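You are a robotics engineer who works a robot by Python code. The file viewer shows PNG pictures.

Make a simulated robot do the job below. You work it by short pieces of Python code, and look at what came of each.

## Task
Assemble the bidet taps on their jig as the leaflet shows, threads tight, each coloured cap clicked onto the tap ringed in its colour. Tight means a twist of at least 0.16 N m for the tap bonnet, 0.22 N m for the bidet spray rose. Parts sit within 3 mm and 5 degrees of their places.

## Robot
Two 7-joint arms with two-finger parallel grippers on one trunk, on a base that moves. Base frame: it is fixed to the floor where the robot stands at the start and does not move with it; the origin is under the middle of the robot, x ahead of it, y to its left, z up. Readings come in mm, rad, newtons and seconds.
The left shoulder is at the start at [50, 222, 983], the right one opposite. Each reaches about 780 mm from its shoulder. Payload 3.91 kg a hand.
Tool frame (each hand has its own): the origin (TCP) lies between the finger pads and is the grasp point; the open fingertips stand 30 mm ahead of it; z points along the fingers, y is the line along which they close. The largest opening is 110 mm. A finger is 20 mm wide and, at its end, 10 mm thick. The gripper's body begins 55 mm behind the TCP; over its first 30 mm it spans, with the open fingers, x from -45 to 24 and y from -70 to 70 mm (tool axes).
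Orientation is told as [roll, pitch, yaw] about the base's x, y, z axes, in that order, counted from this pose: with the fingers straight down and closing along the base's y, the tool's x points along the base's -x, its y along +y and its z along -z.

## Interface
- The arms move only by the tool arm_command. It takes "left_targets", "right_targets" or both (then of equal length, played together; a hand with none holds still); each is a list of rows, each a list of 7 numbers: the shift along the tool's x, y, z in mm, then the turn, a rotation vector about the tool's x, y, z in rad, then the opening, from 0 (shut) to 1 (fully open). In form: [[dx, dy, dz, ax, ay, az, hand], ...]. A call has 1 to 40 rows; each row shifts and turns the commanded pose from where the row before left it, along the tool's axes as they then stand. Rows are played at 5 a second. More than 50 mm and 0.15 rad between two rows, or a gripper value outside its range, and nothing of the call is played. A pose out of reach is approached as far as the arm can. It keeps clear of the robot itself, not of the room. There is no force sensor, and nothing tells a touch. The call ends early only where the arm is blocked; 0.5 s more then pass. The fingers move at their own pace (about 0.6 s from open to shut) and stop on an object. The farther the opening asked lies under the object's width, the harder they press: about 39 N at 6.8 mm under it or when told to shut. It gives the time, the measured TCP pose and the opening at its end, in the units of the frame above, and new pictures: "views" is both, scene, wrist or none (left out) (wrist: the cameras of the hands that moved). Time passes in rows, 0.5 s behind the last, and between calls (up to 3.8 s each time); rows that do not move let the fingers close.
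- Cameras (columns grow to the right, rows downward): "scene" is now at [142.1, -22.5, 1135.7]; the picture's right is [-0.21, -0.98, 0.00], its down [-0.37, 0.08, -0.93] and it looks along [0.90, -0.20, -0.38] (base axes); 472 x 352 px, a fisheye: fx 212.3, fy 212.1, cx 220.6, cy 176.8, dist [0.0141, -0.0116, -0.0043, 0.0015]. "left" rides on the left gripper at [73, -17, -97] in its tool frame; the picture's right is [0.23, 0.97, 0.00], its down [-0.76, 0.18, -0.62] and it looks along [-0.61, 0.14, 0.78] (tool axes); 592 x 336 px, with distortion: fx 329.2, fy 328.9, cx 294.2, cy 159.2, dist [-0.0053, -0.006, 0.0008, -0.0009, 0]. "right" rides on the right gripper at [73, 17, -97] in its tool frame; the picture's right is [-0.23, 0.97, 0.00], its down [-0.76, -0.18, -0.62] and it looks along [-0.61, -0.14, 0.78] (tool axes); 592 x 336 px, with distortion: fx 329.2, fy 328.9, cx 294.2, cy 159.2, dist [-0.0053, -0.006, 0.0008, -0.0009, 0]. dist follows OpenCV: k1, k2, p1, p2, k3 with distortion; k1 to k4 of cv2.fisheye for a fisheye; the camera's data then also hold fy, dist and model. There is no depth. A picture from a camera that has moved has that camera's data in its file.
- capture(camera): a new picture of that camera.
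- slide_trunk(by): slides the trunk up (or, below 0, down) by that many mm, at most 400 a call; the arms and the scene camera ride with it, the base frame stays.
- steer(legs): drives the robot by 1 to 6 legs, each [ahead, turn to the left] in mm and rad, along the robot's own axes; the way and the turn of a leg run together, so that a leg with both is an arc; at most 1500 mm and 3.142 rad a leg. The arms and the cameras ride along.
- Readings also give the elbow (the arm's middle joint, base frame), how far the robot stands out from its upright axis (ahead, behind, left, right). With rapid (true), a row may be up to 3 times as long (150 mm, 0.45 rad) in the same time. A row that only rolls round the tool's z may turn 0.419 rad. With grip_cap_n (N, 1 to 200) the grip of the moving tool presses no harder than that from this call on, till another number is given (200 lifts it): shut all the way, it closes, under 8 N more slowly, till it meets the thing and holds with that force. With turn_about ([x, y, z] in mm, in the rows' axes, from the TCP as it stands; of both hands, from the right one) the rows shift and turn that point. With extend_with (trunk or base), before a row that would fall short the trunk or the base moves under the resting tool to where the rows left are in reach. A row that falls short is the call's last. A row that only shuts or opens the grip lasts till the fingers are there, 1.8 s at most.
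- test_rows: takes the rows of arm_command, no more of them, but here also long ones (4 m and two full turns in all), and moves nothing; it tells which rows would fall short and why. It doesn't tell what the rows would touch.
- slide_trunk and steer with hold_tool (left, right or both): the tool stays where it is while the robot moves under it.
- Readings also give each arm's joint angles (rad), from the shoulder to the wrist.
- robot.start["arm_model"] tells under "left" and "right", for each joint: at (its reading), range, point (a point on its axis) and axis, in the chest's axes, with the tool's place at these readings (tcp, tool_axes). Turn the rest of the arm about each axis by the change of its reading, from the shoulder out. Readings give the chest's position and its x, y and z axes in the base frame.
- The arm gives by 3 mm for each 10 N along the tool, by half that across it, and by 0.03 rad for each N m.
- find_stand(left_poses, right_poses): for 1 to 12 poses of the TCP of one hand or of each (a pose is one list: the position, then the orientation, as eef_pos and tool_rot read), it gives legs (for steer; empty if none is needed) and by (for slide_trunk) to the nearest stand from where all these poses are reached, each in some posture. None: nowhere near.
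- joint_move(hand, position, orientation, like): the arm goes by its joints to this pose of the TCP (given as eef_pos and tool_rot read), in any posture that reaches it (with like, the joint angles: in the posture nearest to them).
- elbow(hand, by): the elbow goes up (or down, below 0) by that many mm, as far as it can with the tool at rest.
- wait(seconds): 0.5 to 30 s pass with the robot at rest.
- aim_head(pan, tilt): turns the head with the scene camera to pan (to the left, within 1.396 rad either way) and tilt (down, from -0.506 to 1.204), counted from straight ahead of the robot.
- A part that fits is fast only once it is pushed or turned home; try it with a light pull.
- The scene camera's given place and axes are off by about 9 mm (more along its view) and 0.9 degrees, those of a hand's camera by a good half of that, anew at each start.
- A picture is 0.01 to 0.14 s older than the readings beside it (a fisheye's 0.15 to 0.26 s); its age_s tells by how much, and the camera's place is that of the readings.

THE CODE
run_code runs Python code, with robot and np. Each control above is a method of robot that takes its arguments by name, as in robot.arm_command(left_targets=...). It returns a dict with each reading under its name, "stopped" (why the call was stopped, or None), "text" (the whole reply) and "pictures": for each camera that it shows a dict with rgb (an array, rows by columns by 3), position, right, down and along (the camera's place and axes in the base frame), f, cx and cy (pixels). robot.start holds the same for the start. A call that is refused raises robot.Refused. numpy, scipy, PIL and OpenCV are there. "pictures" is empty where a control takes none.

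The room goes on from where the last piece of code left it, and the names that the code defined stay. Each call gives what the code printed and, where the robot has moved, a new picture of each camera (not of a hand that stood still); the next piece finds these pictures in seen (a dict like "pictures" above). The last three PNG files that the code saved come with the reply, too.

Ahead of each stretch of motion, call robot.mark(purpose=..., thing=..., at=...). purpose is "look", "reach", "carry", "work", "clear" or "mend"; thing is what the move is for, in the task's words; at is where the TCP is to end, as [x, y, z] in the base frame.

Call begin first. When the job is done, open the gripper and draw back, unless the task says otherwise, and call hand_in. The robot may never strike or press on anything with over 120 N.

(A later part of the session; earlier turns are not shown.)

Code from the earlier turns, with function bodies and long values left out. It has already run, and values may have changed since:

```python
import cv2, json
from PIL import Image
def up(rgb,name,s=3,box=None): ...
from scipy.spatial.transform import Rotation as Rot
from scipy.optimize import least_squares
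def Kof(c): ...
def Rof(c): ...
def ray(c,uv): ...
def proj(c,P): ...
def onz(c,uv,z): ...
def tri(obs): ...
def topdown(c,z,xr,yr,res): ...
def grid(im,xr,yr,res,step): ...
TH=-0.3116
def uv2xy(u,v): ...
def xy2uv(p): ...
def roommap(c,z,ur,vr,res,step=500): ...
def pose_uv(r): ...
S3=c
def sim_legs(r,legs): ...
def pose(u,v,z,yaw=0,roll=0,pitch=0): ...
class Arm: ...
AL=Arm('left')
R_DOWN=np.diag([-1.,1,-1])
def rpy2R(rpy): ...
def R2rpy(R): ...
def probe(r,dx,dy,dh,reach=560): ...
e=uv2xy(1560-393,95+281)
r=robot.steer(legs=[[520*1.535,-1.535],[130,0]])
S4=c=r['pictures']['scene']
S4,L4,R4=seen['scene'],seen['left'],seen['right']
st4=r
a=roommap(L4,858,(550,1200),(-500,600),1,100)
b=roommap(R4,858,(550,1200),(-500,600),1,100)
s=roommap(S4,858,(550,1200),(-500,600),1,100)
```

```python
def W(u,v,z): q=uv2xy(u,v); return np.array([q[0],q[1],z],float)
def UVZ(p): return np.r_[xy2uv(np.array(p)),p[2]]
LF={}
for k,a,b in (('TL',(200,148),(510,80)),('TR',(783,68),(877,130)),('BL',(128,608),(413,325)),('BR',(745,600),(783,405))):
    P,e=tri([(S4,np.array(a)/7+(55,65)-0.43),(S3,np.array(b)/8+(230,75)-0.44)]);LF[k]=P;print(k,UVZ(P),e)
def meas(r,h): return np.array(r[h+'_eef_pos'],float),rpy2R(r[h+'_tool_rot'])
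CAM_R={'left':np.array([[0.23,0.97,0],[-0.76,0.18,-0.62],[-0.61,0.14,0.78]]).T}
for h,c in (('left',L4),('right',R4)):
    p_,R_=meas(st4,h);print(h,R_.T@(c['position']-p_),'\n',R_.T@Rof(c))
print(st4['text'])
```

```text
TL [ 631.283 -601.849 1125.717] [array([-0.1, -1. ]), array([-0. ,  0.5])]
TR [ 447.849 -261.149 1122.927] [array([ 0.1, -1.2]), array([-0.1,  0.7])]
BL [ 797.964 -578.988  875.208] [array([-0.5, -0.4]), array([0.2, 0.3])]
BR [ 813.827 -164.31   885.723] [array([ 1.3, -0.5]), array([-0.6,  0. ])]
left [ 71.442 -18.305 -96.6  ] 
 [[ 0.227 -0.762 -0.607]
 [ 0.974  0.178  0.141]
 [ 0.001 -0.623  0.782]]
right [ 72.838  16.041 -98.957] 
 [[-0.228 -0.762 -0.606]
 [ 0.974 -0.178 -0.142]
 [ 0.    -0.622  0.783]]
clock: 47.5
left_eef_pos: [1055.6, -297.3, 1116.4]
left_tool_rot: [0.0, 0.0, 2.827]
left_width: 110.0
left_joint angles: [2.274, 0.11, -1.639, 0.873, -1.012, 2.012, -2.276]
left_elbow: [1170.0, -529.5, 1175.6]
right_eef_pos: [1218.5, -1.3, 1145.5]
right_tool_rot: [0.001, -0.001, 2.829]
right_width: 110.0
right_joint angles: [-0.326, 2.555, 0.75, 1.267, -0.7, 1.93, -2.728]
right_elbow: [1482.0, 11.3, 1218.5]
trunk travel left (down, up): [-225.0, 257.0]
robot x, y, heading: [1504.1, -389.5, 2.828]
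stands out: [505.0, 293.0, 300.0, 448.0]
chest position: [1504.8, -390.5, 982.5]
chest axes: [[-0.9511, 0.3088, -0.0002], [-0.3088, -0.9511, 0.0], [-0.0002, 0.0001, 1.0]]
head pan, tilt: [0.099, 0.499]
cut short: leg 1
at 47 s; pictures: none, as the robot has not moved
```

```python
from scipy.spatial.transform import Slerp
H0=TH+np.pi   # yaw of facing the table
def Rz(a): return Rot.from_euler('z',a).as_matrix()
def toolR(yaw,tilt=0.):
    # yaw: 0 = camera on the +u side looking to -u; tilt: fingers swung forward
    return Rz(H0+yaw)@Rot.from_euler('y',-tilt).as_matrix()@R_DOWN
CT={'left':np.array([73,-17,-97.]),'right':np.array([73,17,-97.])}
CR={}
for h,s in (('left',1),('right',-1)):
    M=np.array([[0.2265*s,0.974,0],[-0.762,0.1773*s,-0.6225],[-0.6065,0.141*s,0.7825]]).T;u_,_,vt=np.linalg.svd(M);CR[h]=u_@vt
def lookpose(h,cam,at):
    d=(at-cam)/np.linalg.norm(at-cam)
    s=least_squares(lambda x:toolR(*x)@CR[h][:,2]-d,[0,0.5]);R=toolR(*s.x)
    return cam-R@CT[h],R,s.x
CMD={h:meas(st4,h) for h in ('left','right')};OPEN={'left':1.,'right':1.}
def dense(way,blend):
    # way: list of (p,R,open); polyline with rounded corners
    n=len(way);P=np.array([w[0] for w in way],float);sl=Slerp(np.arange(n),Rot.from_matrix([w[1] for w in way]));O=np.array([w[2] for w in way],float)
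    ts=np.linspace(0,n-1,200*(n-1)+1);pp=np.array([np.interp(ts,np.arange(n),P[:,k]) for k in range(3)]).T
    L=np.linalg.norm(np.diff(P,axis=0),axis=1)
    for i in range(1,n-1):
        if min(L[i-1],L[i])<1e-3: continue
        b=blend[i-1] if hasattr(blend,'__len__') else blend
        a=min(0.5,b/L[i-1]);c=min(0.5,b/L[i])
        if b<=0: continue
        A=P[i]+(P[i-1]-P[i])*a;C=P[i]+(P[i+1]-P[i])*c;m=(ts>i-a)&(ts<i+c)
        s=np.where(ts[m]<i,0.5*(ts[m]-(i-a))/a,0.5+0.5*(ts[m]-i)/c)[:,None]
        pp[m]=(1-s)**2*A+2*s*(1-s)*P[i]+s**2*C
    return ts,pp,sl(ts),np.interp(ts,np.arange(n),O)
def plan(h,way,v=42.,w=0.135,blend=40.,start=None):
    # way: list of (p,R,open[,speed mm per row on the leg to it])
    p0,R0=start[:2] if start else CMD[h];o0=start[2] if start else OPEN[h]
    full=[(p0,R0,o0)]+[x[:3] for x in way];vs=np.array([x[3] if len(x)>3 else v for x in way],float)
    ts,pp,RR,oo=dense(full,blend)
    dp=np.linalg.norm(np.diff(pp,axis=0),axis=1);da=(RR[:-1].inv()*RR[1:]).magnitude()
    vv=vs[np.minimum(ts[:-1].astype(int),len(vs)-1)]
    dt=np.maximum(np.maximum(dp/vv,da/w),1e-6)   # rows
    # limit acceleration
    ds=np.maximum(np.maximum(dp,da*300),1e-6);sp=ds/dt;acc=20.
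    sp[0]=min(sp[0],4);sp[-1]=min(sp[-1],2)
    for i in range(1,len(sp)): sp[i]=min(sp[i],np.sqrt(sp[i-1]**2+2*acc*ds[i]))
    for i in range(len(sp)-2,-1,-1): sp[i]=min(sp[i],np.sqrt(sp[i+1]**2+2*acc*ds[i]))
    T=np.r_[0,np.cumsum(ds/sp)];N=max(1,int(np.ceil(T[-1])));tk=np.linspace(0,T[-1],N+1)
    P=np.array([np.interp(tk,T,pp[:,k]) for k in range(3)]).T;Rk=Slerp(T,RR)(np.clip(tk,0,T[-1])).as_matrix();ok=np.interp(tk,T,oo)
    return [(P[i],Rk[i],ok[i]) for i in range(1,N+1)]
def torows(h,poses,start=None):
    p,R=start[:2] if start else CMD[h];rows=[]
    for q,Q,o in poses:
        rows.append([float(x) for x in np.r_[R.T@(q-p),Rot.from_matrix(R.T@Q).as_rotvec(),np.clip(o,0,1)]]);p,R=q,Q
    return rows
LOG=[];LAST={'r':st4}
def play(h,poses,views='wrist',quiet=False,**kw):
    out=None
    for i in range(0,len(poses),40):
        ch=poses[i:i+40];last=i+40>=len(poses)
        out=robot.arm_command(**{h+'_targets':torows(h,ch)},views=views if last else 'none',**kw)
        CMD[h]=(ch[-1][0].copy(),ch[-1][1].copy());OPEN[h]=float(ch[-1][2])
        extra=[l for l in out['text'].split('\n') if l.split(':')[0] not in KNOWN]
        if extra: print('  !',extra)
        if out['stopped']: print('STOPPED',out['stopped']);break
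    LAST['r']=out;p,R=meas(out,h)
    LOG.append(dict(h=h,cmd=CMD[h],meas=(p,R),q=out[h+'_joint angles'],w=out[h+'_width'],pic=out['pictures'].get(h),chest=out['chest position'],axes=out['chest axes'],open=OPEN[h]))
    if not quiet: print('#%d'%(len(LOG)-1),h,'uvz',UVZ(p).round(1),'err',UVZ(p-CMD[h][0]).round(1),'rot',(1000*Rot.from_matrix(CMD[h][1].T@R).as_rotvec()).round(0),'w',out[h+'_width'],'q',np.round(out[h+'_joint angles'],2),'ch',out['chest position'][2])
    return out
KNOWN={l.split(':')[0] for l in st4['text'].split('\n')}-{'cut short'}
def test(h,poses):
    return robot.test_rows(**{h+'_targets':torows(h,poses)})['text']
p1,R1,a=lookpose('left',W(1045,-340,1085),W(690,-400,1030));print(UVZ(p1),a)
ps=plan('left',[(p1,R1,1.)]);print(len(ps),test('left',ps))
```

```text
[ 925.743 -359.903 1064.782] [0.024 0.758]
14 left hand would fall short: row 12, 13 (row 12: joint 7 at its end (1 is at the shoulder); short by 10.0 mm and 0.017 rad; another posture of the arm reaches the last pose; with extend_with the robot looks for a place from which the rows are in reach)
at 47 s; pictures: scene
```

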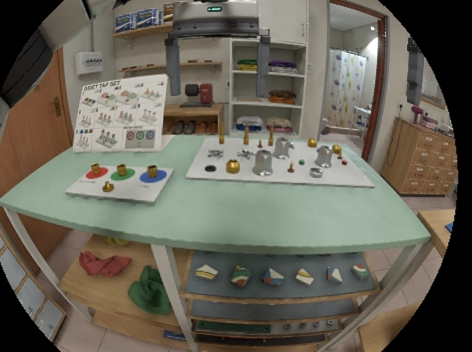

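```python
for cam,at in (((1045,-280,1085),(690,-400,1030)),((1045,-240,1085),(690,-400,1030)),((1045,-400,1085),(690,-400,1030)),((1030,-300,1130),(690,-400,1030)),((1030,-260,1130),(690,-400,1030))):
    p1,R1,a=lookpose('left',W(*cam),W(*at));ps=plan('left',[(p1,R1,1.)]);print(cam,UVZ(p1),a,len(ps),test('left',ps))
```

```text
(1045, -280, 1085) [ 930.27  -318.517 1065.491] [0.183 0.764] 13 every row is in reach
(1045, -240, 1085) [ 934.468 -289.54  1066.147] [0.281 0.77 ] 12 every row is in reach
(1045, -400, 1085) [ 924.137 -399.751 1064.526] [-0.143  0.756] 15 left hand would fall short: row 10, 11, 12, 13, 14 (row 10: joint 7 at its end (1 is at the shoulder); short by 5.0 mm and 0.0 rad; another posture of the arm reaches the last pose; with extend_with the robot looks for a place from which the rows are in reach)
(1030, -300, 1130) [ 917.217 -332.945 1095.047] [0.139 0.634] 13 left hand would fall short: row 12 (row 12: joint 7 at its end (1 is at the shoulder); short by 11.0 mm and 0.017 rad; another posture of the arm reaches the last pose; with extend_with the robot looks for a place from which the rows are in reach)
(1030, -260, 1130) [ 920.969 -304.657 1096.162] [0.244 0.643] 13 every row is in reach
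at 47 s; pictures: scene
```

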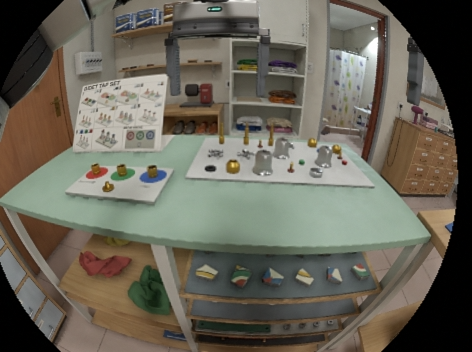

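```python
p1,R1,a=lookpose('left',W(1045,-280,1085),W(690,-400,1030))
robot.mark(purpose='look',thing='the leaflet',at=p1.tolist())
r=play('left',plan('left',[(p1,R1,1.)]))
c=r['pictures']['left'];LL1=c
up(c['rgb'][::-1,::-1],'l.png',2.7)
```

```text
! ["left joints allow a turn about the tool's z of: [0.175, -5.585]"]
#0 left uvz [ 927.3 -318.4 1066.3] err [-3.   0.2  0.8] rot [ 3.  0. -0.] w 110.0 q [ 2.22  0.83 -1.93  1.09 -1.55  1.19 -2.72] ch 982.5
at 50 s; pictures: scene, left, l.png
```

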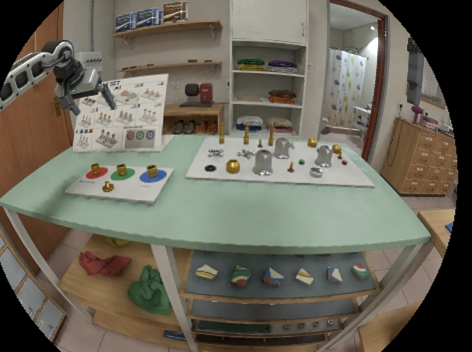

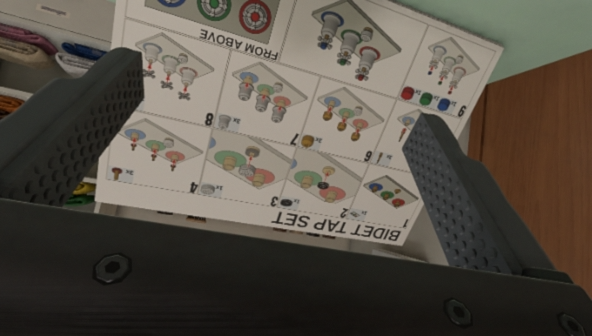

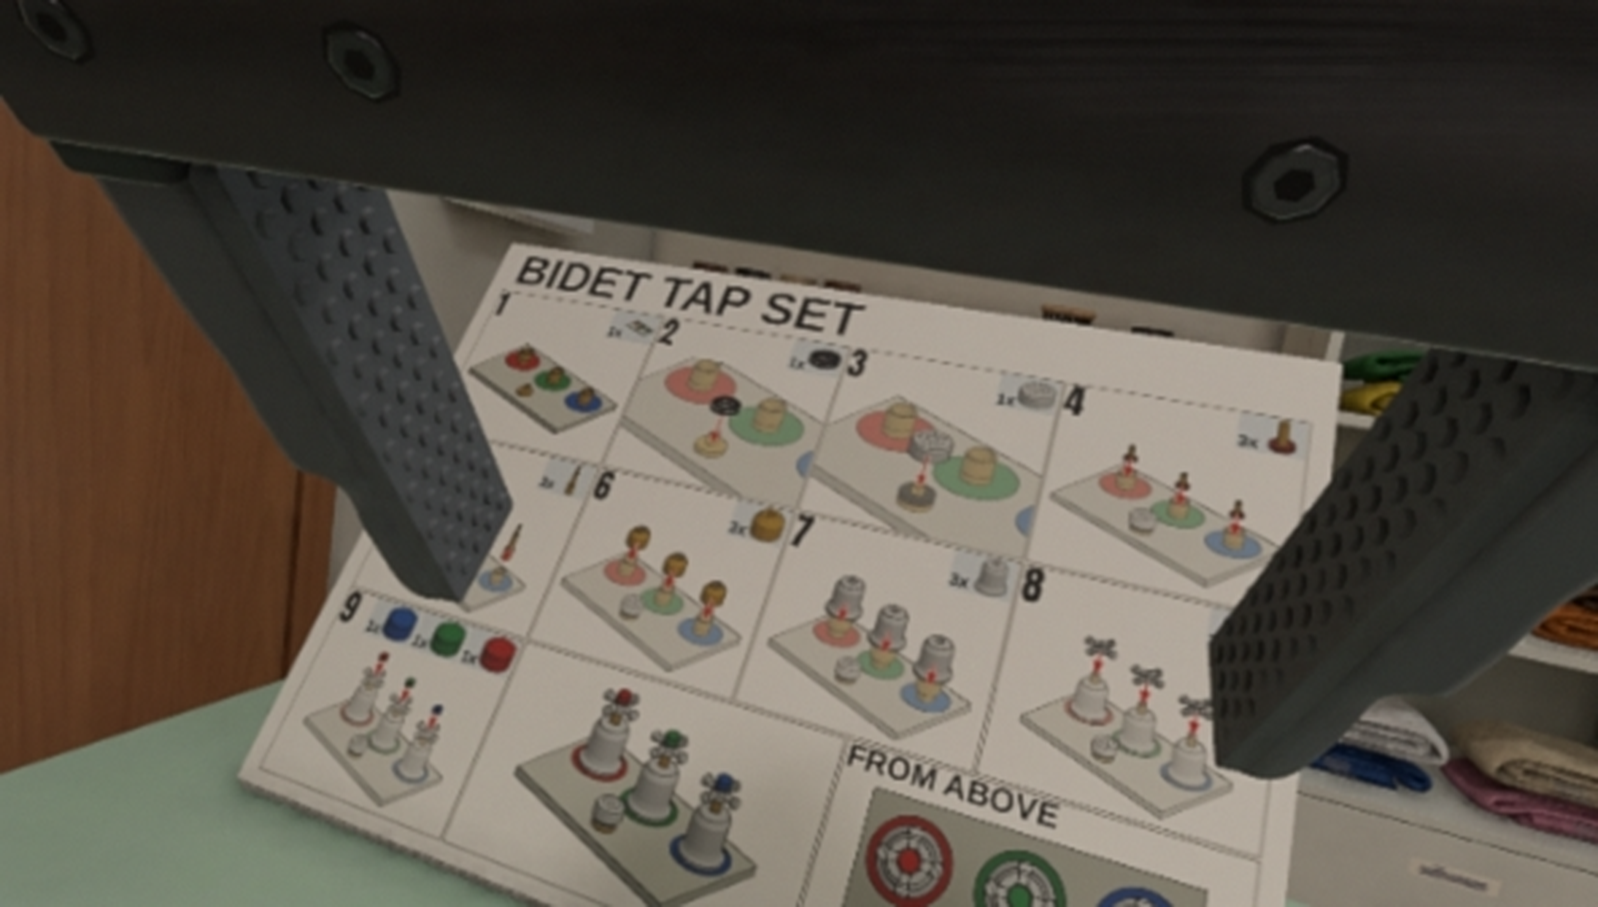

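```python
def avgcap(cam,n=4):
    cs=[robot.capture(camera=cam)['pictures'][cam] for i in range(n)]
    c=dict(cs[-1]);c['rgb']=np.mean([x['rgb'].astype(np.float32) for x in cs],0)
    c['diff']=np.abs(cs[0]['rgb'].astype(float)-cs[-1]['rgb']).mean();return c
c=avgcap('left',6);print(c['diff']);LL1=c
im=np.clip(c['rgb'][::-1,::-1]*1.25,0,255)
up(im,'a.png',6,(165,95,420,225));up(im,'b.png',7,(90,190,320,336));up(im,'c.png',7,(285,140,500,336))
```

```text
3.3105259277134276
at 50 s; pictures: a.png, b.png, c.png
```

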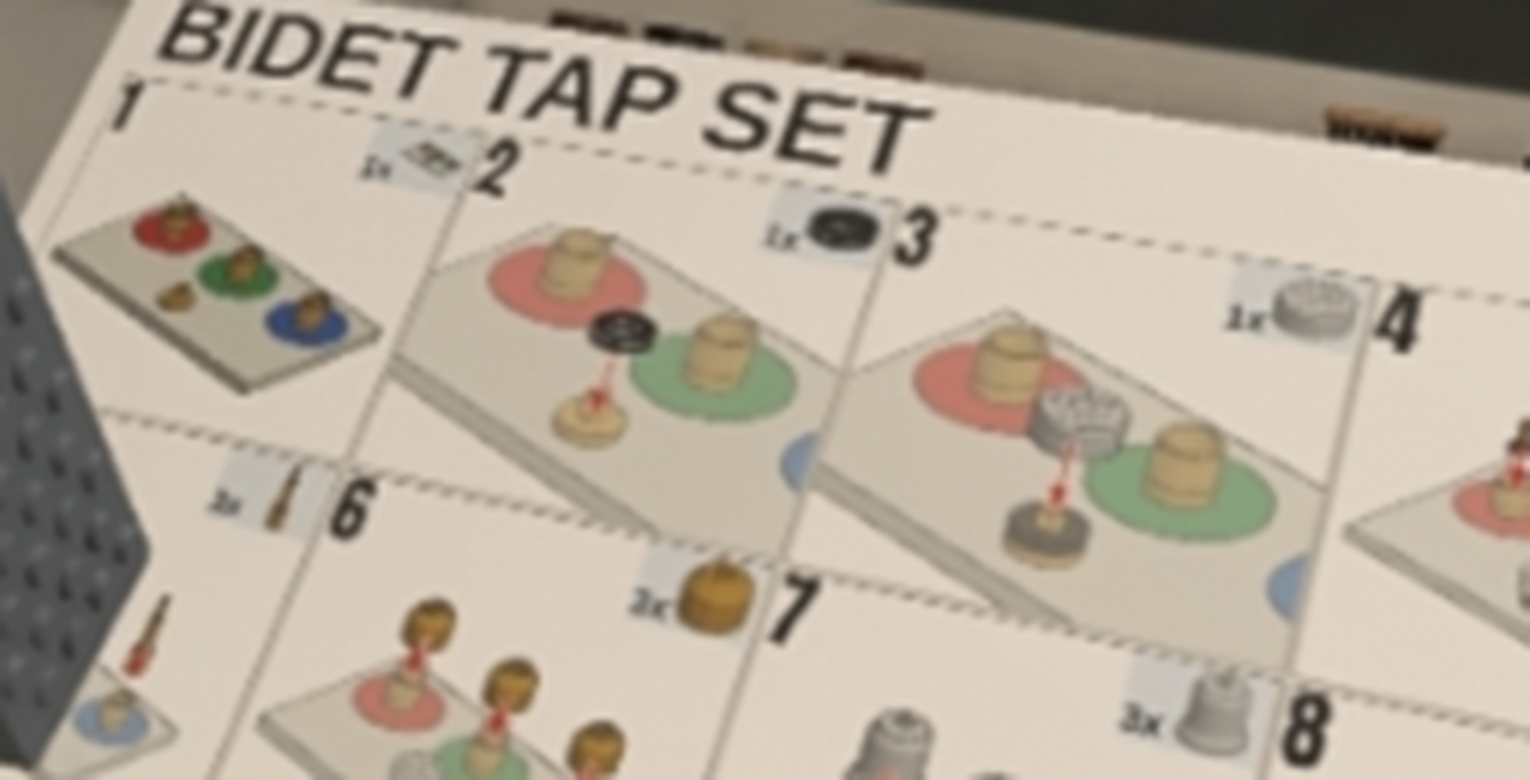

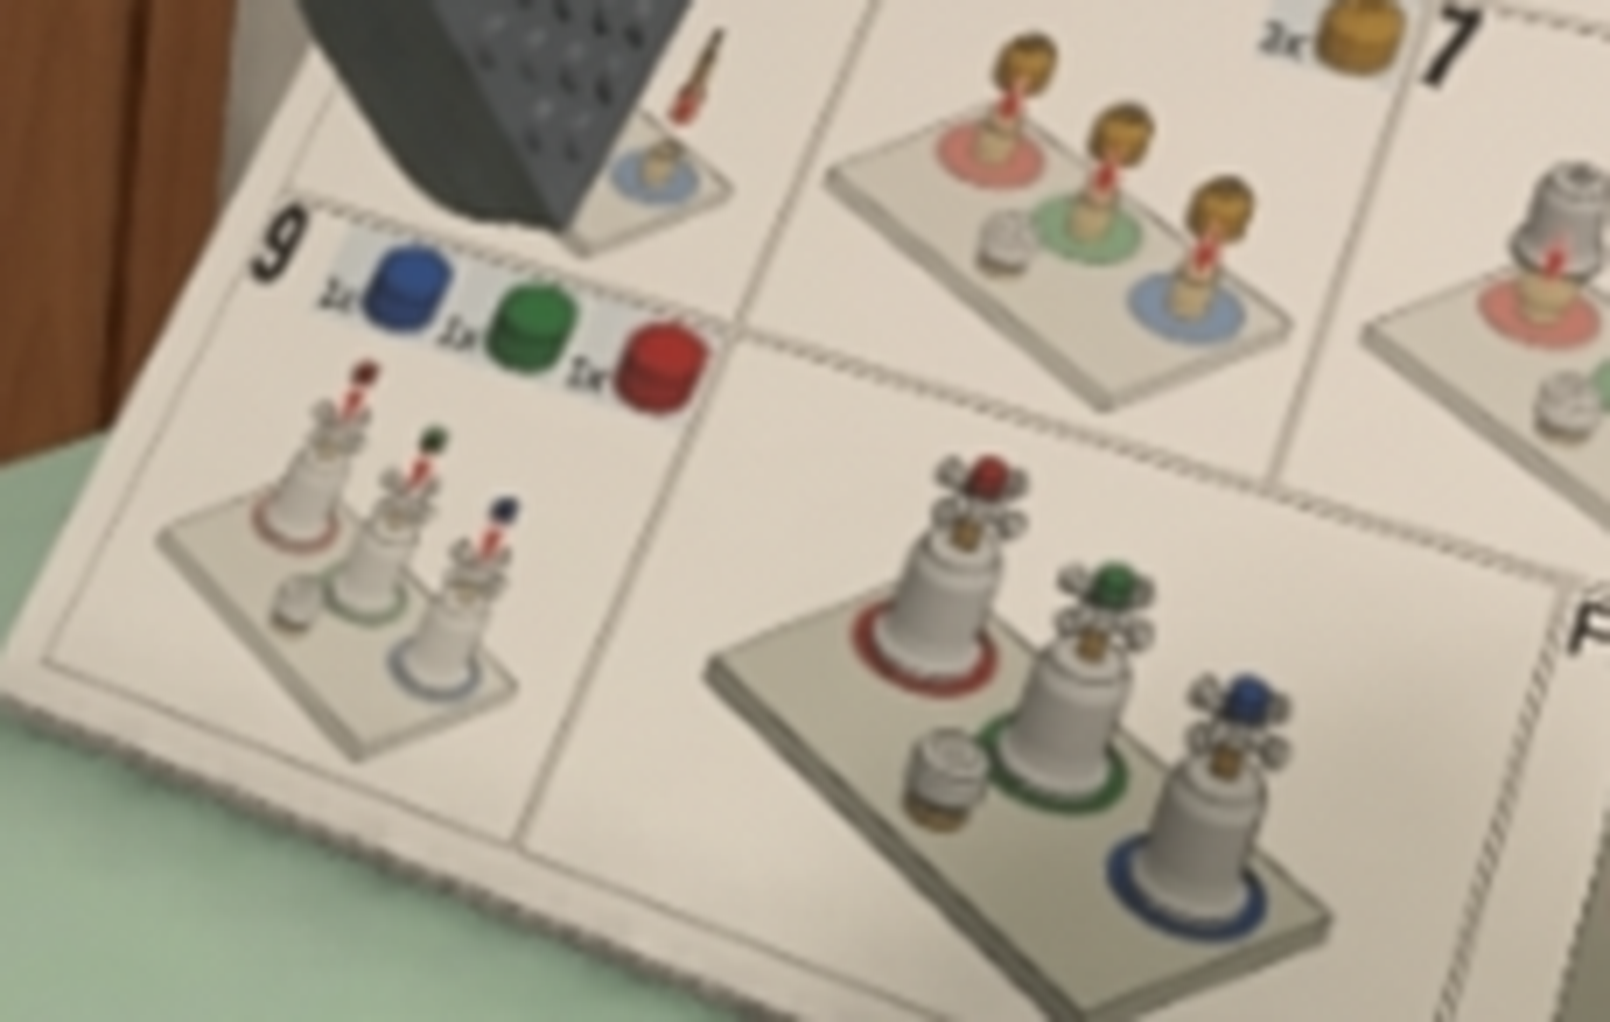

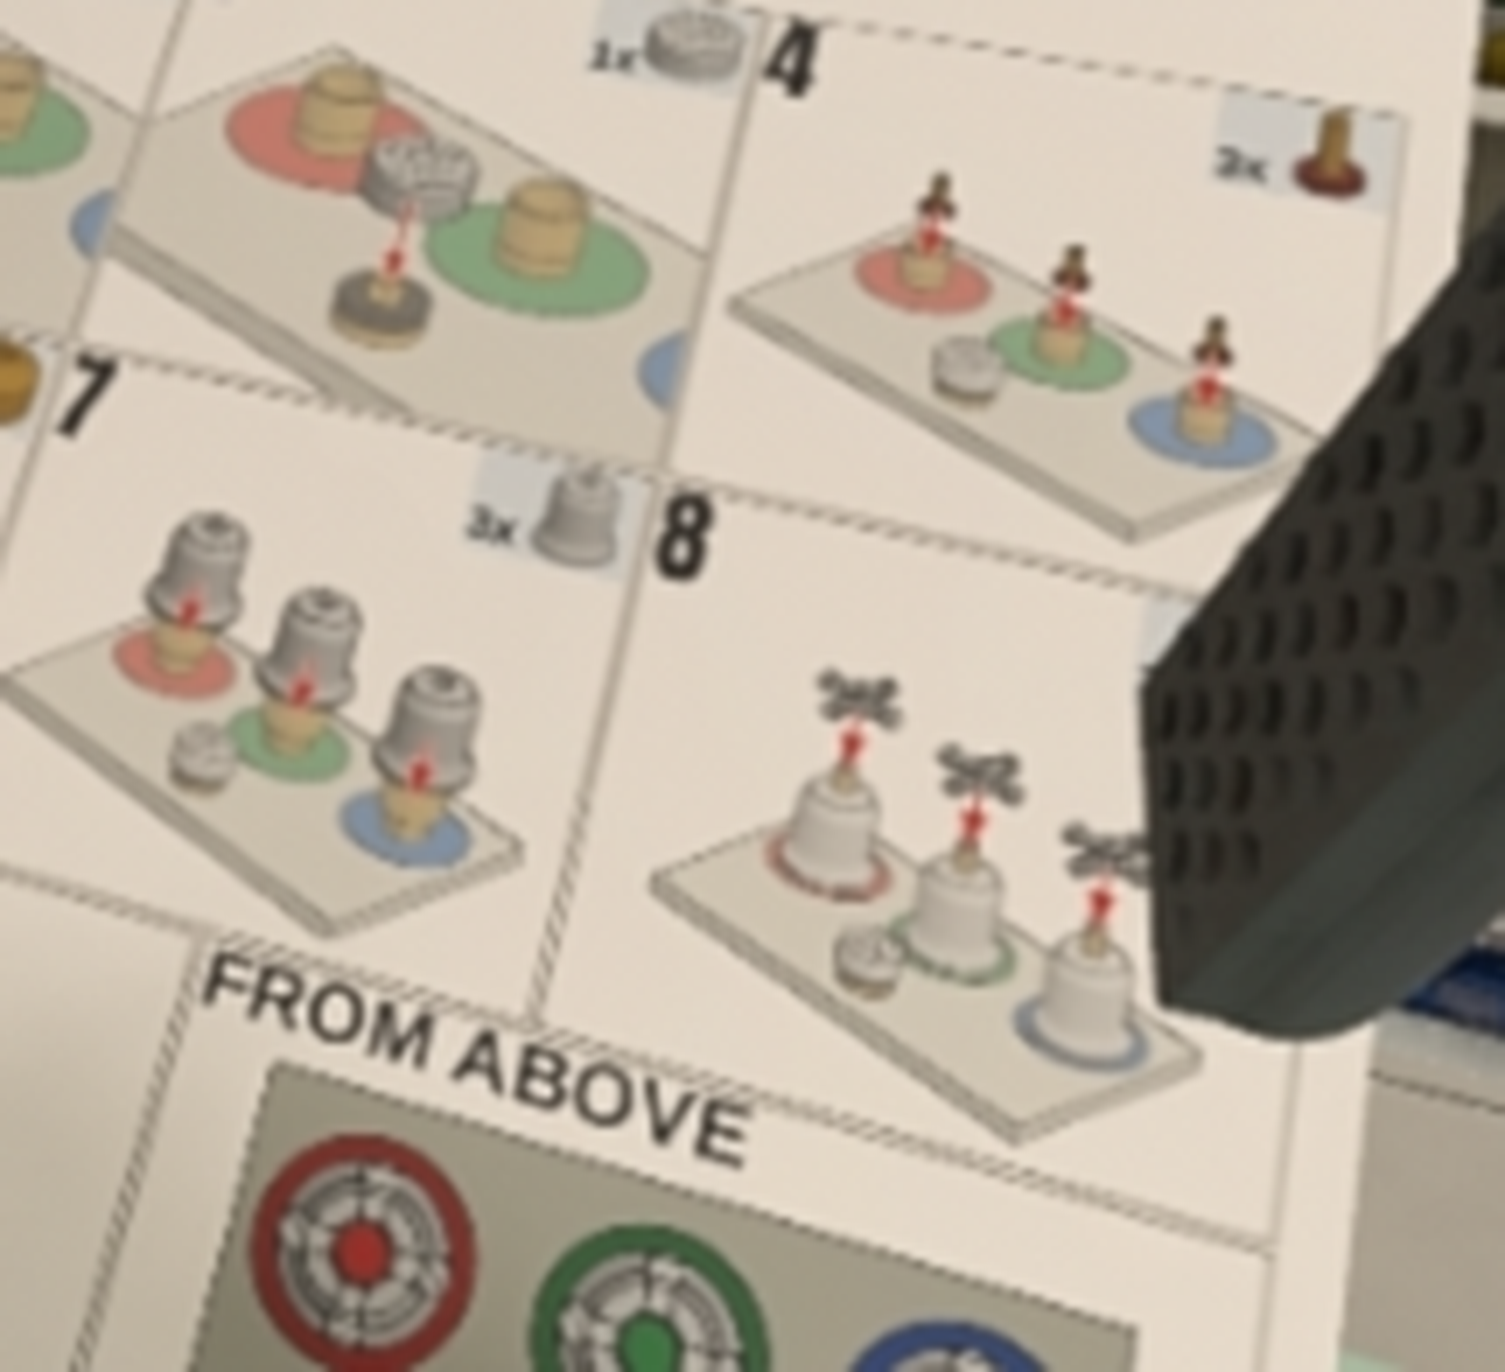

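```python
KNOWN|={"left joints allow a turn about the tool's z of","right joints allow a turn about the tool's z of"}
for dh in (0,np.pi/12,np.pi/6,np.pi/3,np.pi/2):
    for dx in (75,150):
        print(round(dh,2),dx,probe(r,dx,0,dh,535))
for dh in (0,np.pi/6,np.pi/3,np.pi/2,-np.pi/6,-np.pi/3,-np.pi/2):
    for dy in (-150,-225):
        print(round(dh,2),dy,probe(r,0,dy,dh,535))
print(UVZ(onz(R4,(152,41),857)),UVZ(onz(R4,(172,111),857)),UVZ(onz(R4,(117,0),857)))
```

```text
0 75 (array([1477.,   92.]), 3.14, (array([1477.,   92.]), 3.136), 200.0)
0 150 (array([1402.,   92.]), 3.14, None, None)
0.26 75 (array([1477.,   92.]), 3.4, (array([1477.,   92.]), 3.398), 200.0)
0.26 150 (array([1402.,   92.]), 3.4, None, None)
0.52 75 (array([1477.,   92.]), 3.66, (array([1477.,   92.]), 3.66), 200.0)
0.52 150 (array([1402.,   92.]), 3.66, None, None)
1.05 75 (array([1477.,   92.]), 4.18, (array([1477.,   92.]), 4.183), 200.0)
1.05 150 (array([1402.,   92.]), 4.18, None, None)
1.57 75 (array([1477.,   92.]), 4.71, (array([1477.,   17.]), 4.706), 200.0)
1.57 150 (array([1402.,   92.]), 4.71, None, None)
0 -150 (array([1553.,  241.]), 3.14, (array([1478.,  242.]), 3.136), 200.0)
0 -225 (array([1554.,  316.]), 3.14, None, None)
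0.52 -150 (array([1553.,  241.]), 3.66, (array([1553.,  241.]), 3.659), 200.0)
0.52 -225 (array([1554.,  316.]), 3.66, None, None)
1.05 -150 (array([1553.,  241.]), 4.18, (array([1553.,  241.]), 4.183), 200.0)
1.05 -225 (array([1554.,  316.]), 4.18, None, None)
1.57 -150 (array([1553.,  241.]), 4.71, (array([1553.,  166.]), 4.707), 200.0)
1.57 -225 (array([1554.,  316.]), 4.71, (array([1553.,  241.]), 4.707), 200.0)
-0.52 -150 (array([1553.,  241.]), 2.61, (array([1553.,  241.]), 2.612), 200.0)
-0.52 -225 (array([1554.,  316.]), 2.61, None, None)
-1.05 -150 (array([1553.,  241.]), 2.09, (array([1553.,  241.]), 2.089), 200.0)
-1.05 -225 (array([1554.,  316.]), 2.09, None, None)
-1.57 -150 (array([1553.,  241.]), 1.56, (array([1553.,  241.]), 1.565), 200.0)
-1.57 -225 (array([1554.,  316.]), 1.56, None, None)
[1143.439  547.915  857.   ] [1051.471  567.677  857.   ] [1192.991  563.28   857.   ]
at 50 s; pictures: scene
```

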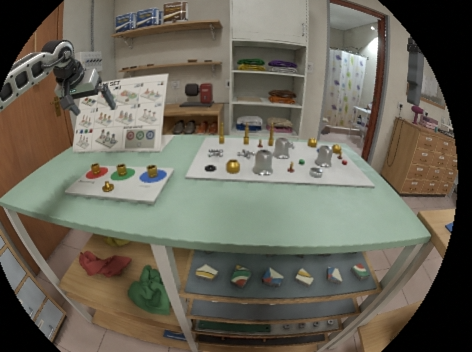

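```python
robot.mark(purpose='reach',thing='the stand at the jig and parts',at=W(1050,-165,1306).tolist())
r=robot.slide_trunk(by=160)
r=robot.steer(legs=[[53,0],[35,1.134]])
print(r['text'],pose_uv(r))
r=robot.aim_head(pan=-0.85,tilt=0.65)
S5=r['pictures']['scene'];up(S5['rgb'],'s.png',3)
for h in ('left','right'): CMD[h]=meas(r,h);print(h,UVZ(CMD[h][0]))
print(UVZ(r['chest position']));LAST['r']=r
```

```text
clock: 57.1
left_eef_pos: [1308.0, -1118.1, 1225.6]
left_tool_rot: [-0.002, -0.763, -2.126]
left_width: 110.0
left_joint angles: [2.227, 0.834, -1.937, 1.091, -1.552, 1.183, -2.719]
left_elbow: [1591.0, -838.6, 1266.8]
right_eef_pos: [951.3, -483.6, 1307.2]
right_tool_rot: [0.002, 0.001, -2.311]
right_width: 110.0
right_joint angles: [-0.328, 2.555, 0.752, 1.265, -0.7, 1.932, -2.726]
right_elbow: [1047.3, -235.4, 1382.2]
trunk travel left (down, up): [-385.0, 98.0]
robot x, y, heading: [1424.9, -382.3, -2.309]
stands out: [661.0, 293.0, 497.0, 448.0]
chest position: [1424.4, -383.3, 1143.0]
chest axes: [[-0.6739, -0.7389, 0.0001], [0.7389, -0.6739, -0.0001], [0.0001, 0.0, 1.0]]
head pan, tilt: [0.099, 0.499] (array([1473.489,   72.959]), -1.9974000000000003)
left [1587.927 -663.312 1225.6  ]
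right [1053.719 -168.881 1307.1  ]
[1473.225   71.823 1143.   ]
at 59 s; pictures: scene, right, left, s.png
```

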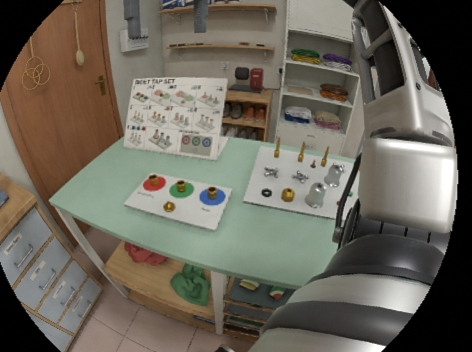

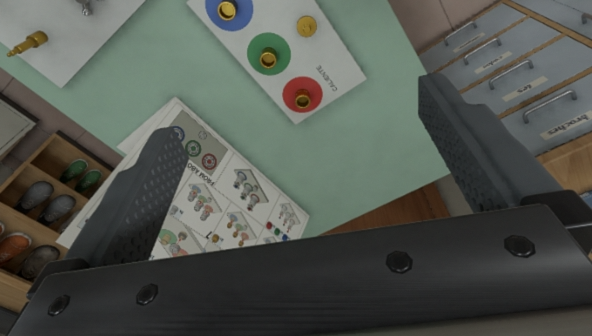

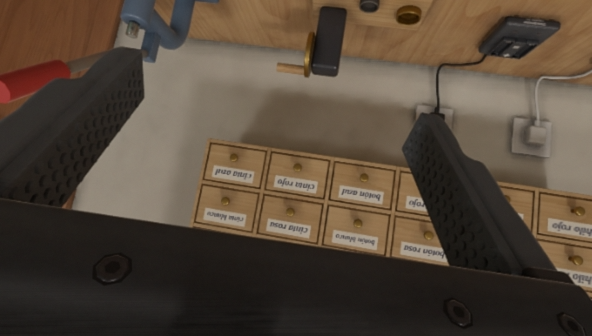

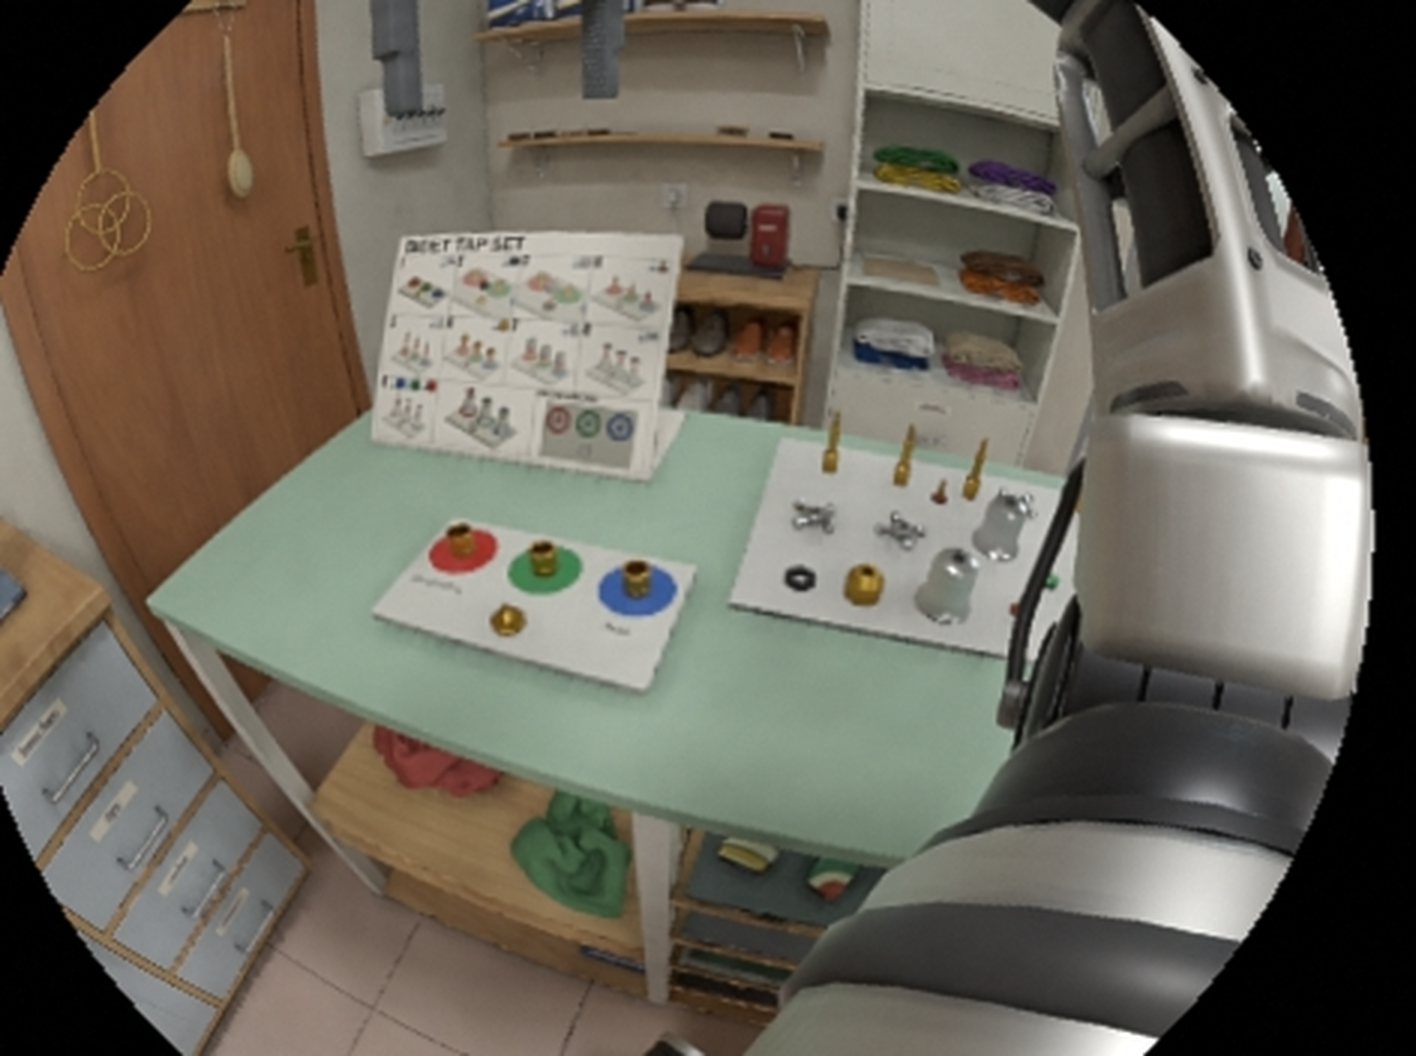

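```python
R5=avgcap('right',6);st5=r
def toolcam(h,c,dt=np.zeros(3),dr=np.zeros(3)):
    d=dict(c);R=CR[h]@Rot.from_rotvec(dr).as_matrix();d['position']=CT[h]+dt;d['right'],d['down'],d['along']=R.T;return d
def zoom(c,box,s,name=None,marks=(),gain=1.,gamma=1.,ticks=True):
    x0,y0,x1,y1=[int(v) for v in box];im=np.clip(255*(np.clip(np.asarray(c['rgb'],np.float32)*gain,0,255)/255)**gamma,0,255).astype(np.uint8)
    M=np.array([[s,0,-x0*s],[0,s,-y0*s]],float)   # pixel (x,y) -> ((x-x0)*s,(y-y0)*s) exactly
    o=cv2.warpAffine(im,M,(int((x1-x0)*s),int((y1-y0)*s)),flags=cv2.INTER_CUBIC)
    for m in marks:
        pts,col=m if isinstance(m,tuple) else (m,(255,0,255))
        for q in np.array(pts,float).reshape(-1,2):
            a=(q-(x0,y0))*s
            if np.all(np.abs(a)<1e4): cv2.circle(o,(int(round(a[0]*16)),int(round(a[1]*16))),20,col,-1,cv2.LINE_AA,4)
    if ticks:
        st=10 if s>=5 else 20 if s>=2.5 else 50
        for x in range(-(-x0//st)*st,x1,st): cv2.line(o,(int((x-x0)*s),0),(int((x-x0)*s),7),(255,255,0),1);cv2.putText(o,str(x),(int((x-x0)*s)-12,19),0,0.38,(255,255,0),1)
        for y in range(-(-y0//st)*st,y1,st): cv2.line(o,(0,int((y-y0)*s)),(7,int((y-y0)*s)),(255,255,0),1);cv2.putText(o,str(y),(9,int((y-y0)*s)+4),0,0.38,(255,255,0),1)
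    if name: Image.fromarray(o).save(name)
    return o
tc=toolcam('right',R5)
F=np.array([[x,y,z] for y in (-55,55) for x in (-10,10) for z in (30,20,10,0,-10,-20,-30)])
uv=proj(tc,F);print(uv[::7])
a=zoom(R4,(100,110,220,230),7,marks=[uv],gamma=0.6);b=zoom(R4,(395,60,515,180),7,marks=[uv],gamma=0.6)
Image.fromarray(np.c_[a.transpose(2,0,1),b.transpose(2,0,1)].transpose(1,2,0)).save('a.png')
zoom(R5,(180,0,380,130),8,'b.png',gain=1.3)
```

```text
[[188.473 152.947]
 [169.739 118.532]
 [421.157 107.964]
 [421.449  65.499]]
at 59 s; pictures: a.png, b.png
```

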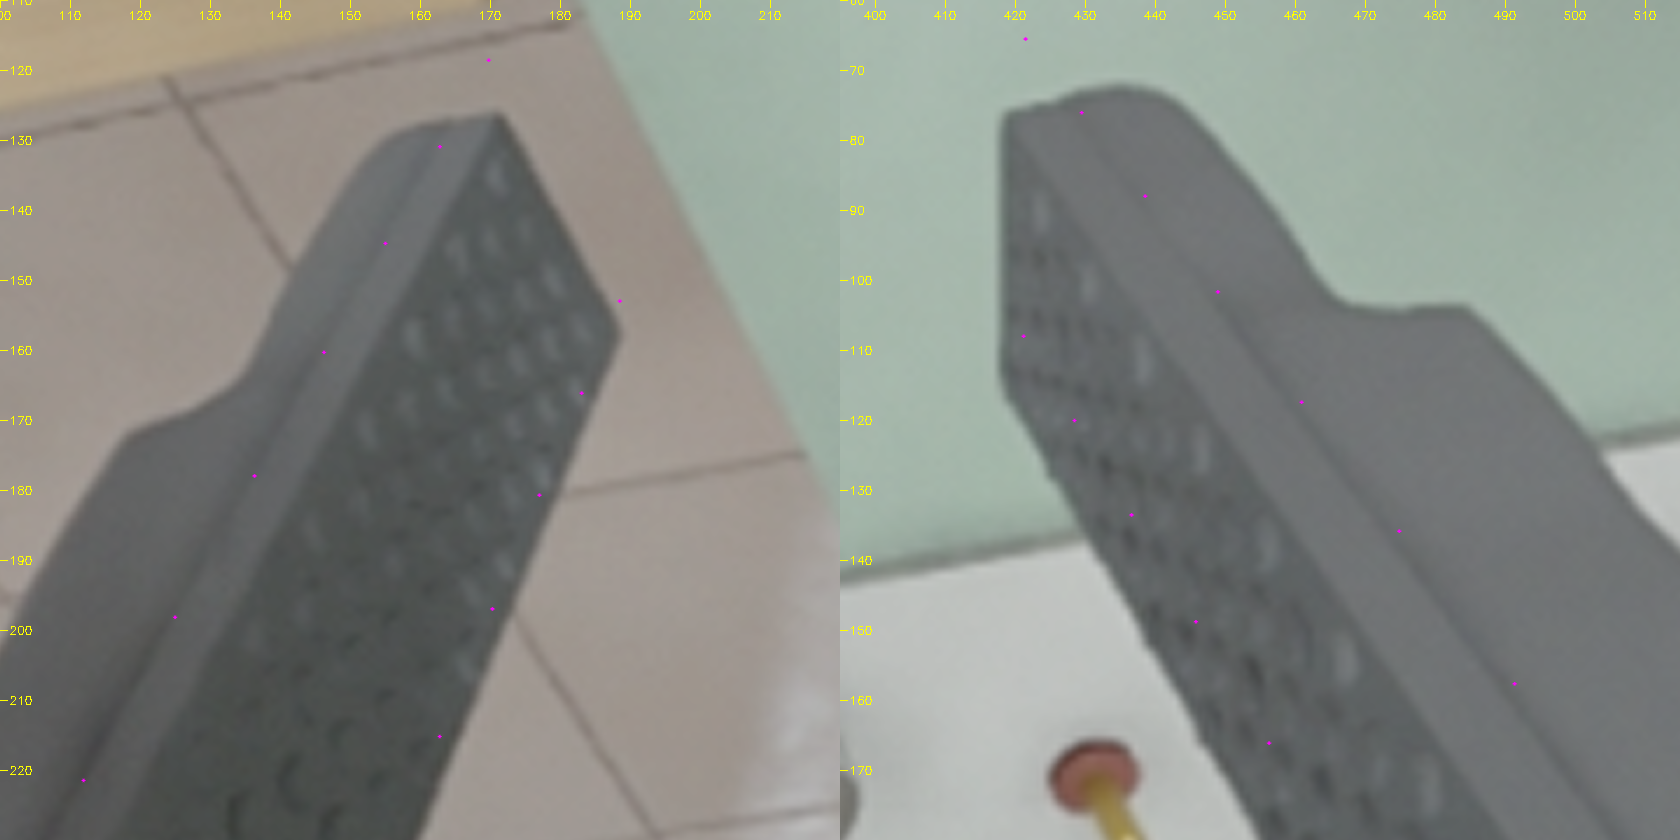

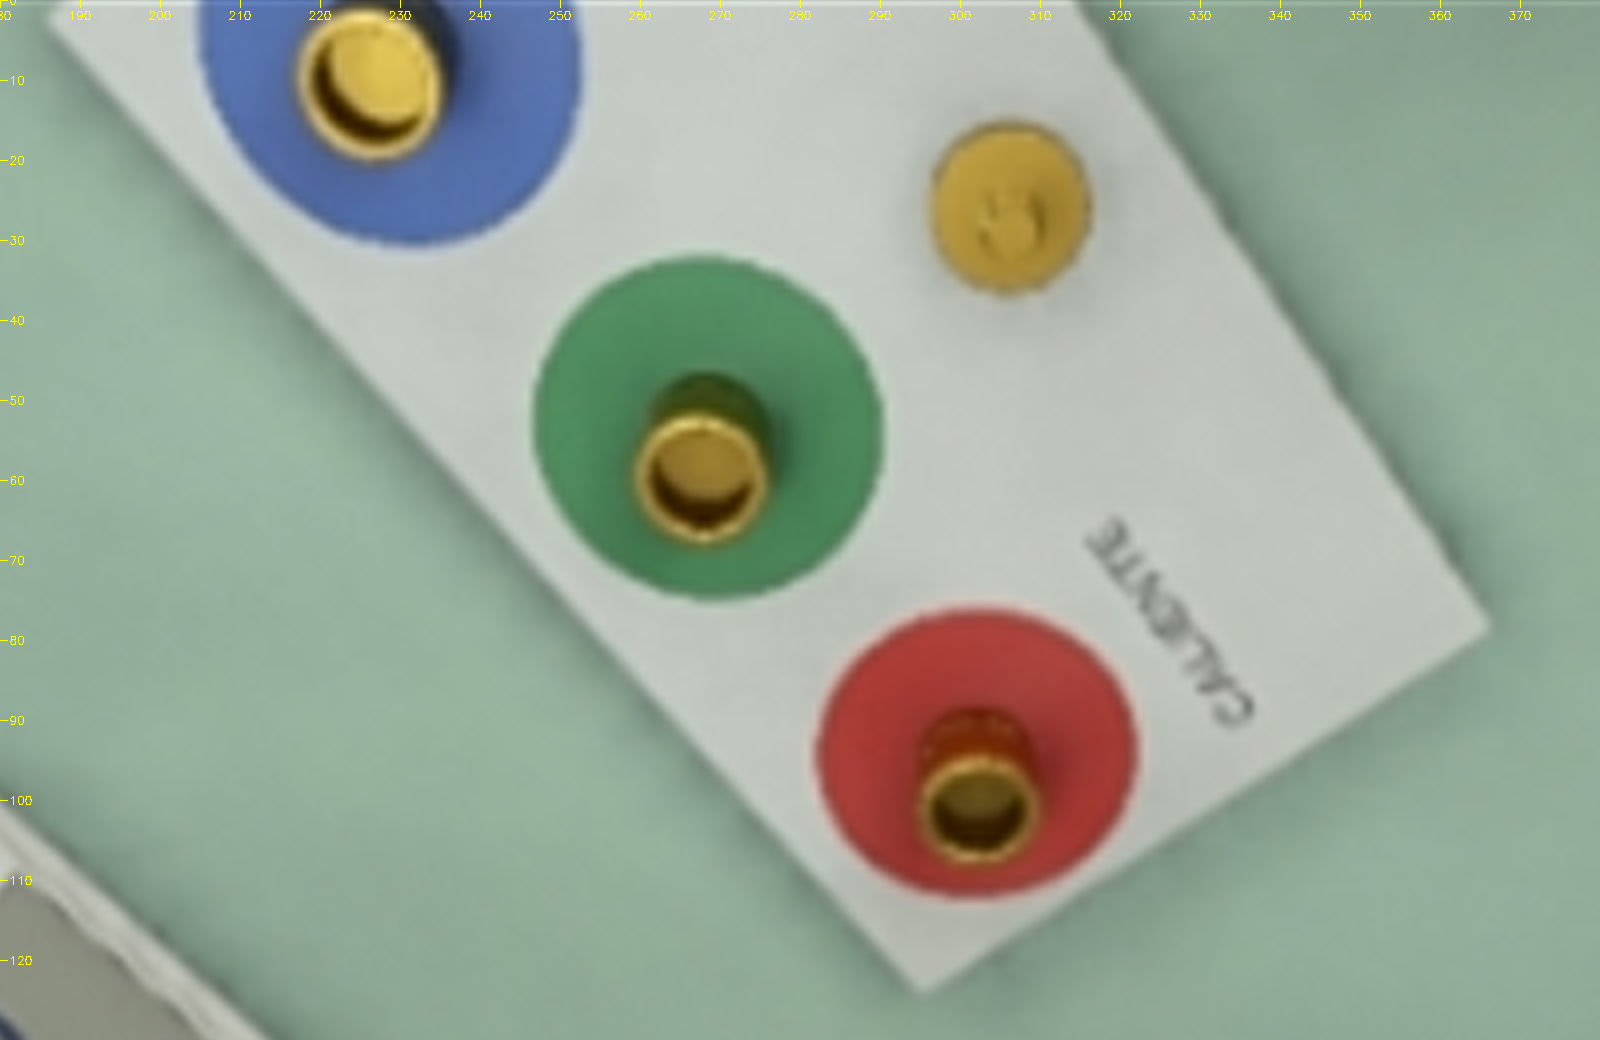

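```python
def chest(r=None):
    r=r or LAST['r'];A=np.array(r['chest axes'],float).T;u_,_,vt=np.linalg.svd(A);return np.array(r['chest position'],float),u_@vt
CP,CA=chest(st5)
def ikw(arm,p,R,q): return arm.ik(CA.T@(p-CP),CA.T@R,q)
def sols(arm,p,R,n=40,seed=0):
    g=np.random.default_rng(seed);out=[]
    for i in range(n):
        q,ok=ikw(arm,p,R,g.uniform(arm.rng[:,0],arm.rng[:,1]))
        if ok: out.append((q,UVZ(CA@arm.fk(q,True)[2][3]+CP),np.min(np.minimum(q-arm.rng[:,0],arm.rng[:,1]-q))))
    return sorted(out,key=lambda x:-x[2])
pL,RL,a=lookpose('left',W(1255,-400,965),W(950,-262,915));print(UVZ(pL),a,UVZ(pL-190*RL[:,2]))
for s in sols(AL,pL,RL,80)[:12]: print(s[0].round(2),s[1].round(),round(s[2],2))
print(test('left',plan('left',[(pL,RL,1.)])))
def camfrom(h,p,R,tmpl,he=None):
    dt,dr=he if he is not None else (np.zeros(3),np.zeros(3))
    d=dict(tmpl);M=R@CR[h]@Rot.from_rotvec(dr).as_matrix();d['position']=p+R@(CT[h]+dt);d['right'],d['down'],d['along']=M.T;return d
c=camfrom('left',pL,RL,L4)
print(proj(c,[W(943,v,z) for v in (-155,-252,-348) for z in (868,900,970,1010)]+[W(1023,-252,870)]).round())
```

```text
[1144.888 -349.904  945.185] [-0.568  0.762] [1255.429 -420.44  1082.682]
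[ 1.44  0.06 -1.56  0.97 -1.05  1.01  2.13] [1530. -334. 1105.] 0.46
[ 1.51  0.06 -1.69  0.97 -0.91  0.96  2.09] [1529. -335. 1121.] 0.46
[ 1.51  0.06 -1.69  0.96  2.24 -0.96 -1.05] [1529. -335. 1122.] 0.46
[ 1.51  0.06 -1.69  0.96 -0.9   0.96  2.09] [1528. -335. 1122.] 0.46
[ 1.37  0.05 -1.41  0.96  1.92 -1.09 -0.97] [1530. -331. 1086.] 0.45
[ 1.57  0.04 -1.83  0.97  2.41 -0.91 -1.11] [1525. -335. 1139.] 0.45
[ 1.29  0.03 -1.24  0.96 -1.39  1.17  2.2 ] [1527. -324. 1066.] 0.43
[ 1.28  0.03 -1.24  0.96 -1.39  1.17  2.2 ] [1527. -324. 1065.] 0.43
[ 1.26  0.02 -1.18  0.97  1.69 -1.2  -0.94] [1525. -321. 1058.] 0.42
[ 1.21 -0.   -1.07  0.96  1.58 -1.26 -0.94] [1522. -315. 1046.] 0.4
[ 1.19 -0.01 -1.04  0.97  1.55 -1.27 -0.94] [1520. -312. 1043.] 0.39
[ 1.18 -0.02 -1.01  0.96 -1.62  1.29  2.21] [1519. -311. 1040.] 0.38
left hand would fall short: row 9, 10, 11, 12, 13, 14, 15, 16, 17, 18 (row 9: joint 7 at its end (1 is at the shoulder); short by 32.0 mm and 0.105 rad; another posture of the arm reaches the last pose; with extend_with the robot looks for a place from which the rows are in reach)
[[222. 115.]
 [216. 140.]
 [205. 199.]
 [198. 234.]
 [295. 117.]
 [290. 146.]
 [280. 212.]
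 [273. 251.]
 [386. 121.]
 [382. 153.]
 [373. 227.]
 [368. 272.]
 [259.  90.]]
at 59 s; pictures: scene
```

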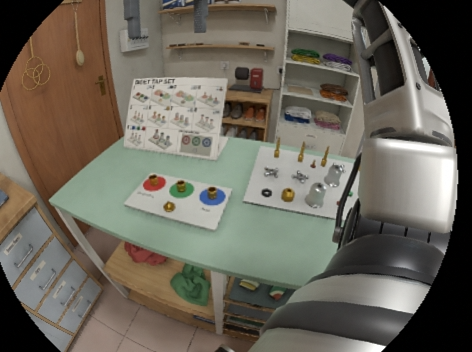

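```python
pL,RL,a=lookpose('left',W(1250,-400,968),W(950,-262,960));print(UVZ(pL),a)
pm=pL+W(25,-25,75)
q,ok=ikw(AL,pm,RL,[1.51,0.06,-1.69,0.97,-0.91,0.96,2.09]);print(q,ok)
robot.mark(purpose='look',thing='the jig, from the side, for the whole job',at=pL.tolist())
r=robot.joint_move(hand='left',position=pm.tolist(),orientation=R2rpy(RL).tolist(),like=q.tolist())
print(r['text']);CMD['left']=(pm,RL)
ps=plan('left',[(pL,RL,1.)]);t=test('left',ps);print(t)
if t.startswith('every'): r=play('left',ps)
L5=avgcap('left',6);stL=r;up(np.clip(L5['rgb'][::-1,::-1]*1.2,0,255),'l.png',2.7)
```

```text
[1138.832 -348.553  963.309] [-0.573  0.887]
[ 1.599  0.157 -1.566  0.992 -0.804  1.071  2.07 ] True
clock: 64.6
left_eef_pos: [992.2, -712.9, 1038.1]
left_tool_rot: [0.0, -0.89, 2.26]
left_width: 110.0
left_joint angles: [1.587, 0.161, -1.543, 0.993, -0.827, 1.08, 2.077]
left_elbow: [1374.0, -807.8, 1145.3]
right_eef_pos: [951.4, -483.8, 1307.3]
right_tool_rot: [0.002, 0.001, -2.311]
right_width: 110.0
right_joint angles: [-0.33, 2.555, 0.756, 1.265, -0.702, 1.934, -2.726]
right_elbow: [1048.2, -235.6, 1381.8]
trunk travel left (down, up): [-385.0, 98.0]
robot x, y, heading: [1424.9, -382.3, -2.309]
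stands out: [612.0, 293.0, 314.0, 448.0]
chest position: [1424.4, -383.3, 1143.1]
chest axes: [[-0.6737, -0.739, 0.0001], [0.739, -0.6737, -0.0001], [0.0001, 0.0, 1.0]]
head pan, tilt: [-0.848, 0.648]
every row is in reach
#1 left uvz [1140.  -348.3  963. ] err [ 1.1  0.3 -0.3] rot [ 0. -2.  3.] w 110.0 q [ 1.46  0.09 -1.59  0.97 -0.87  0.96  2.02] ch 1143.1
at 66 s; pictures: scene, left, l.png
```

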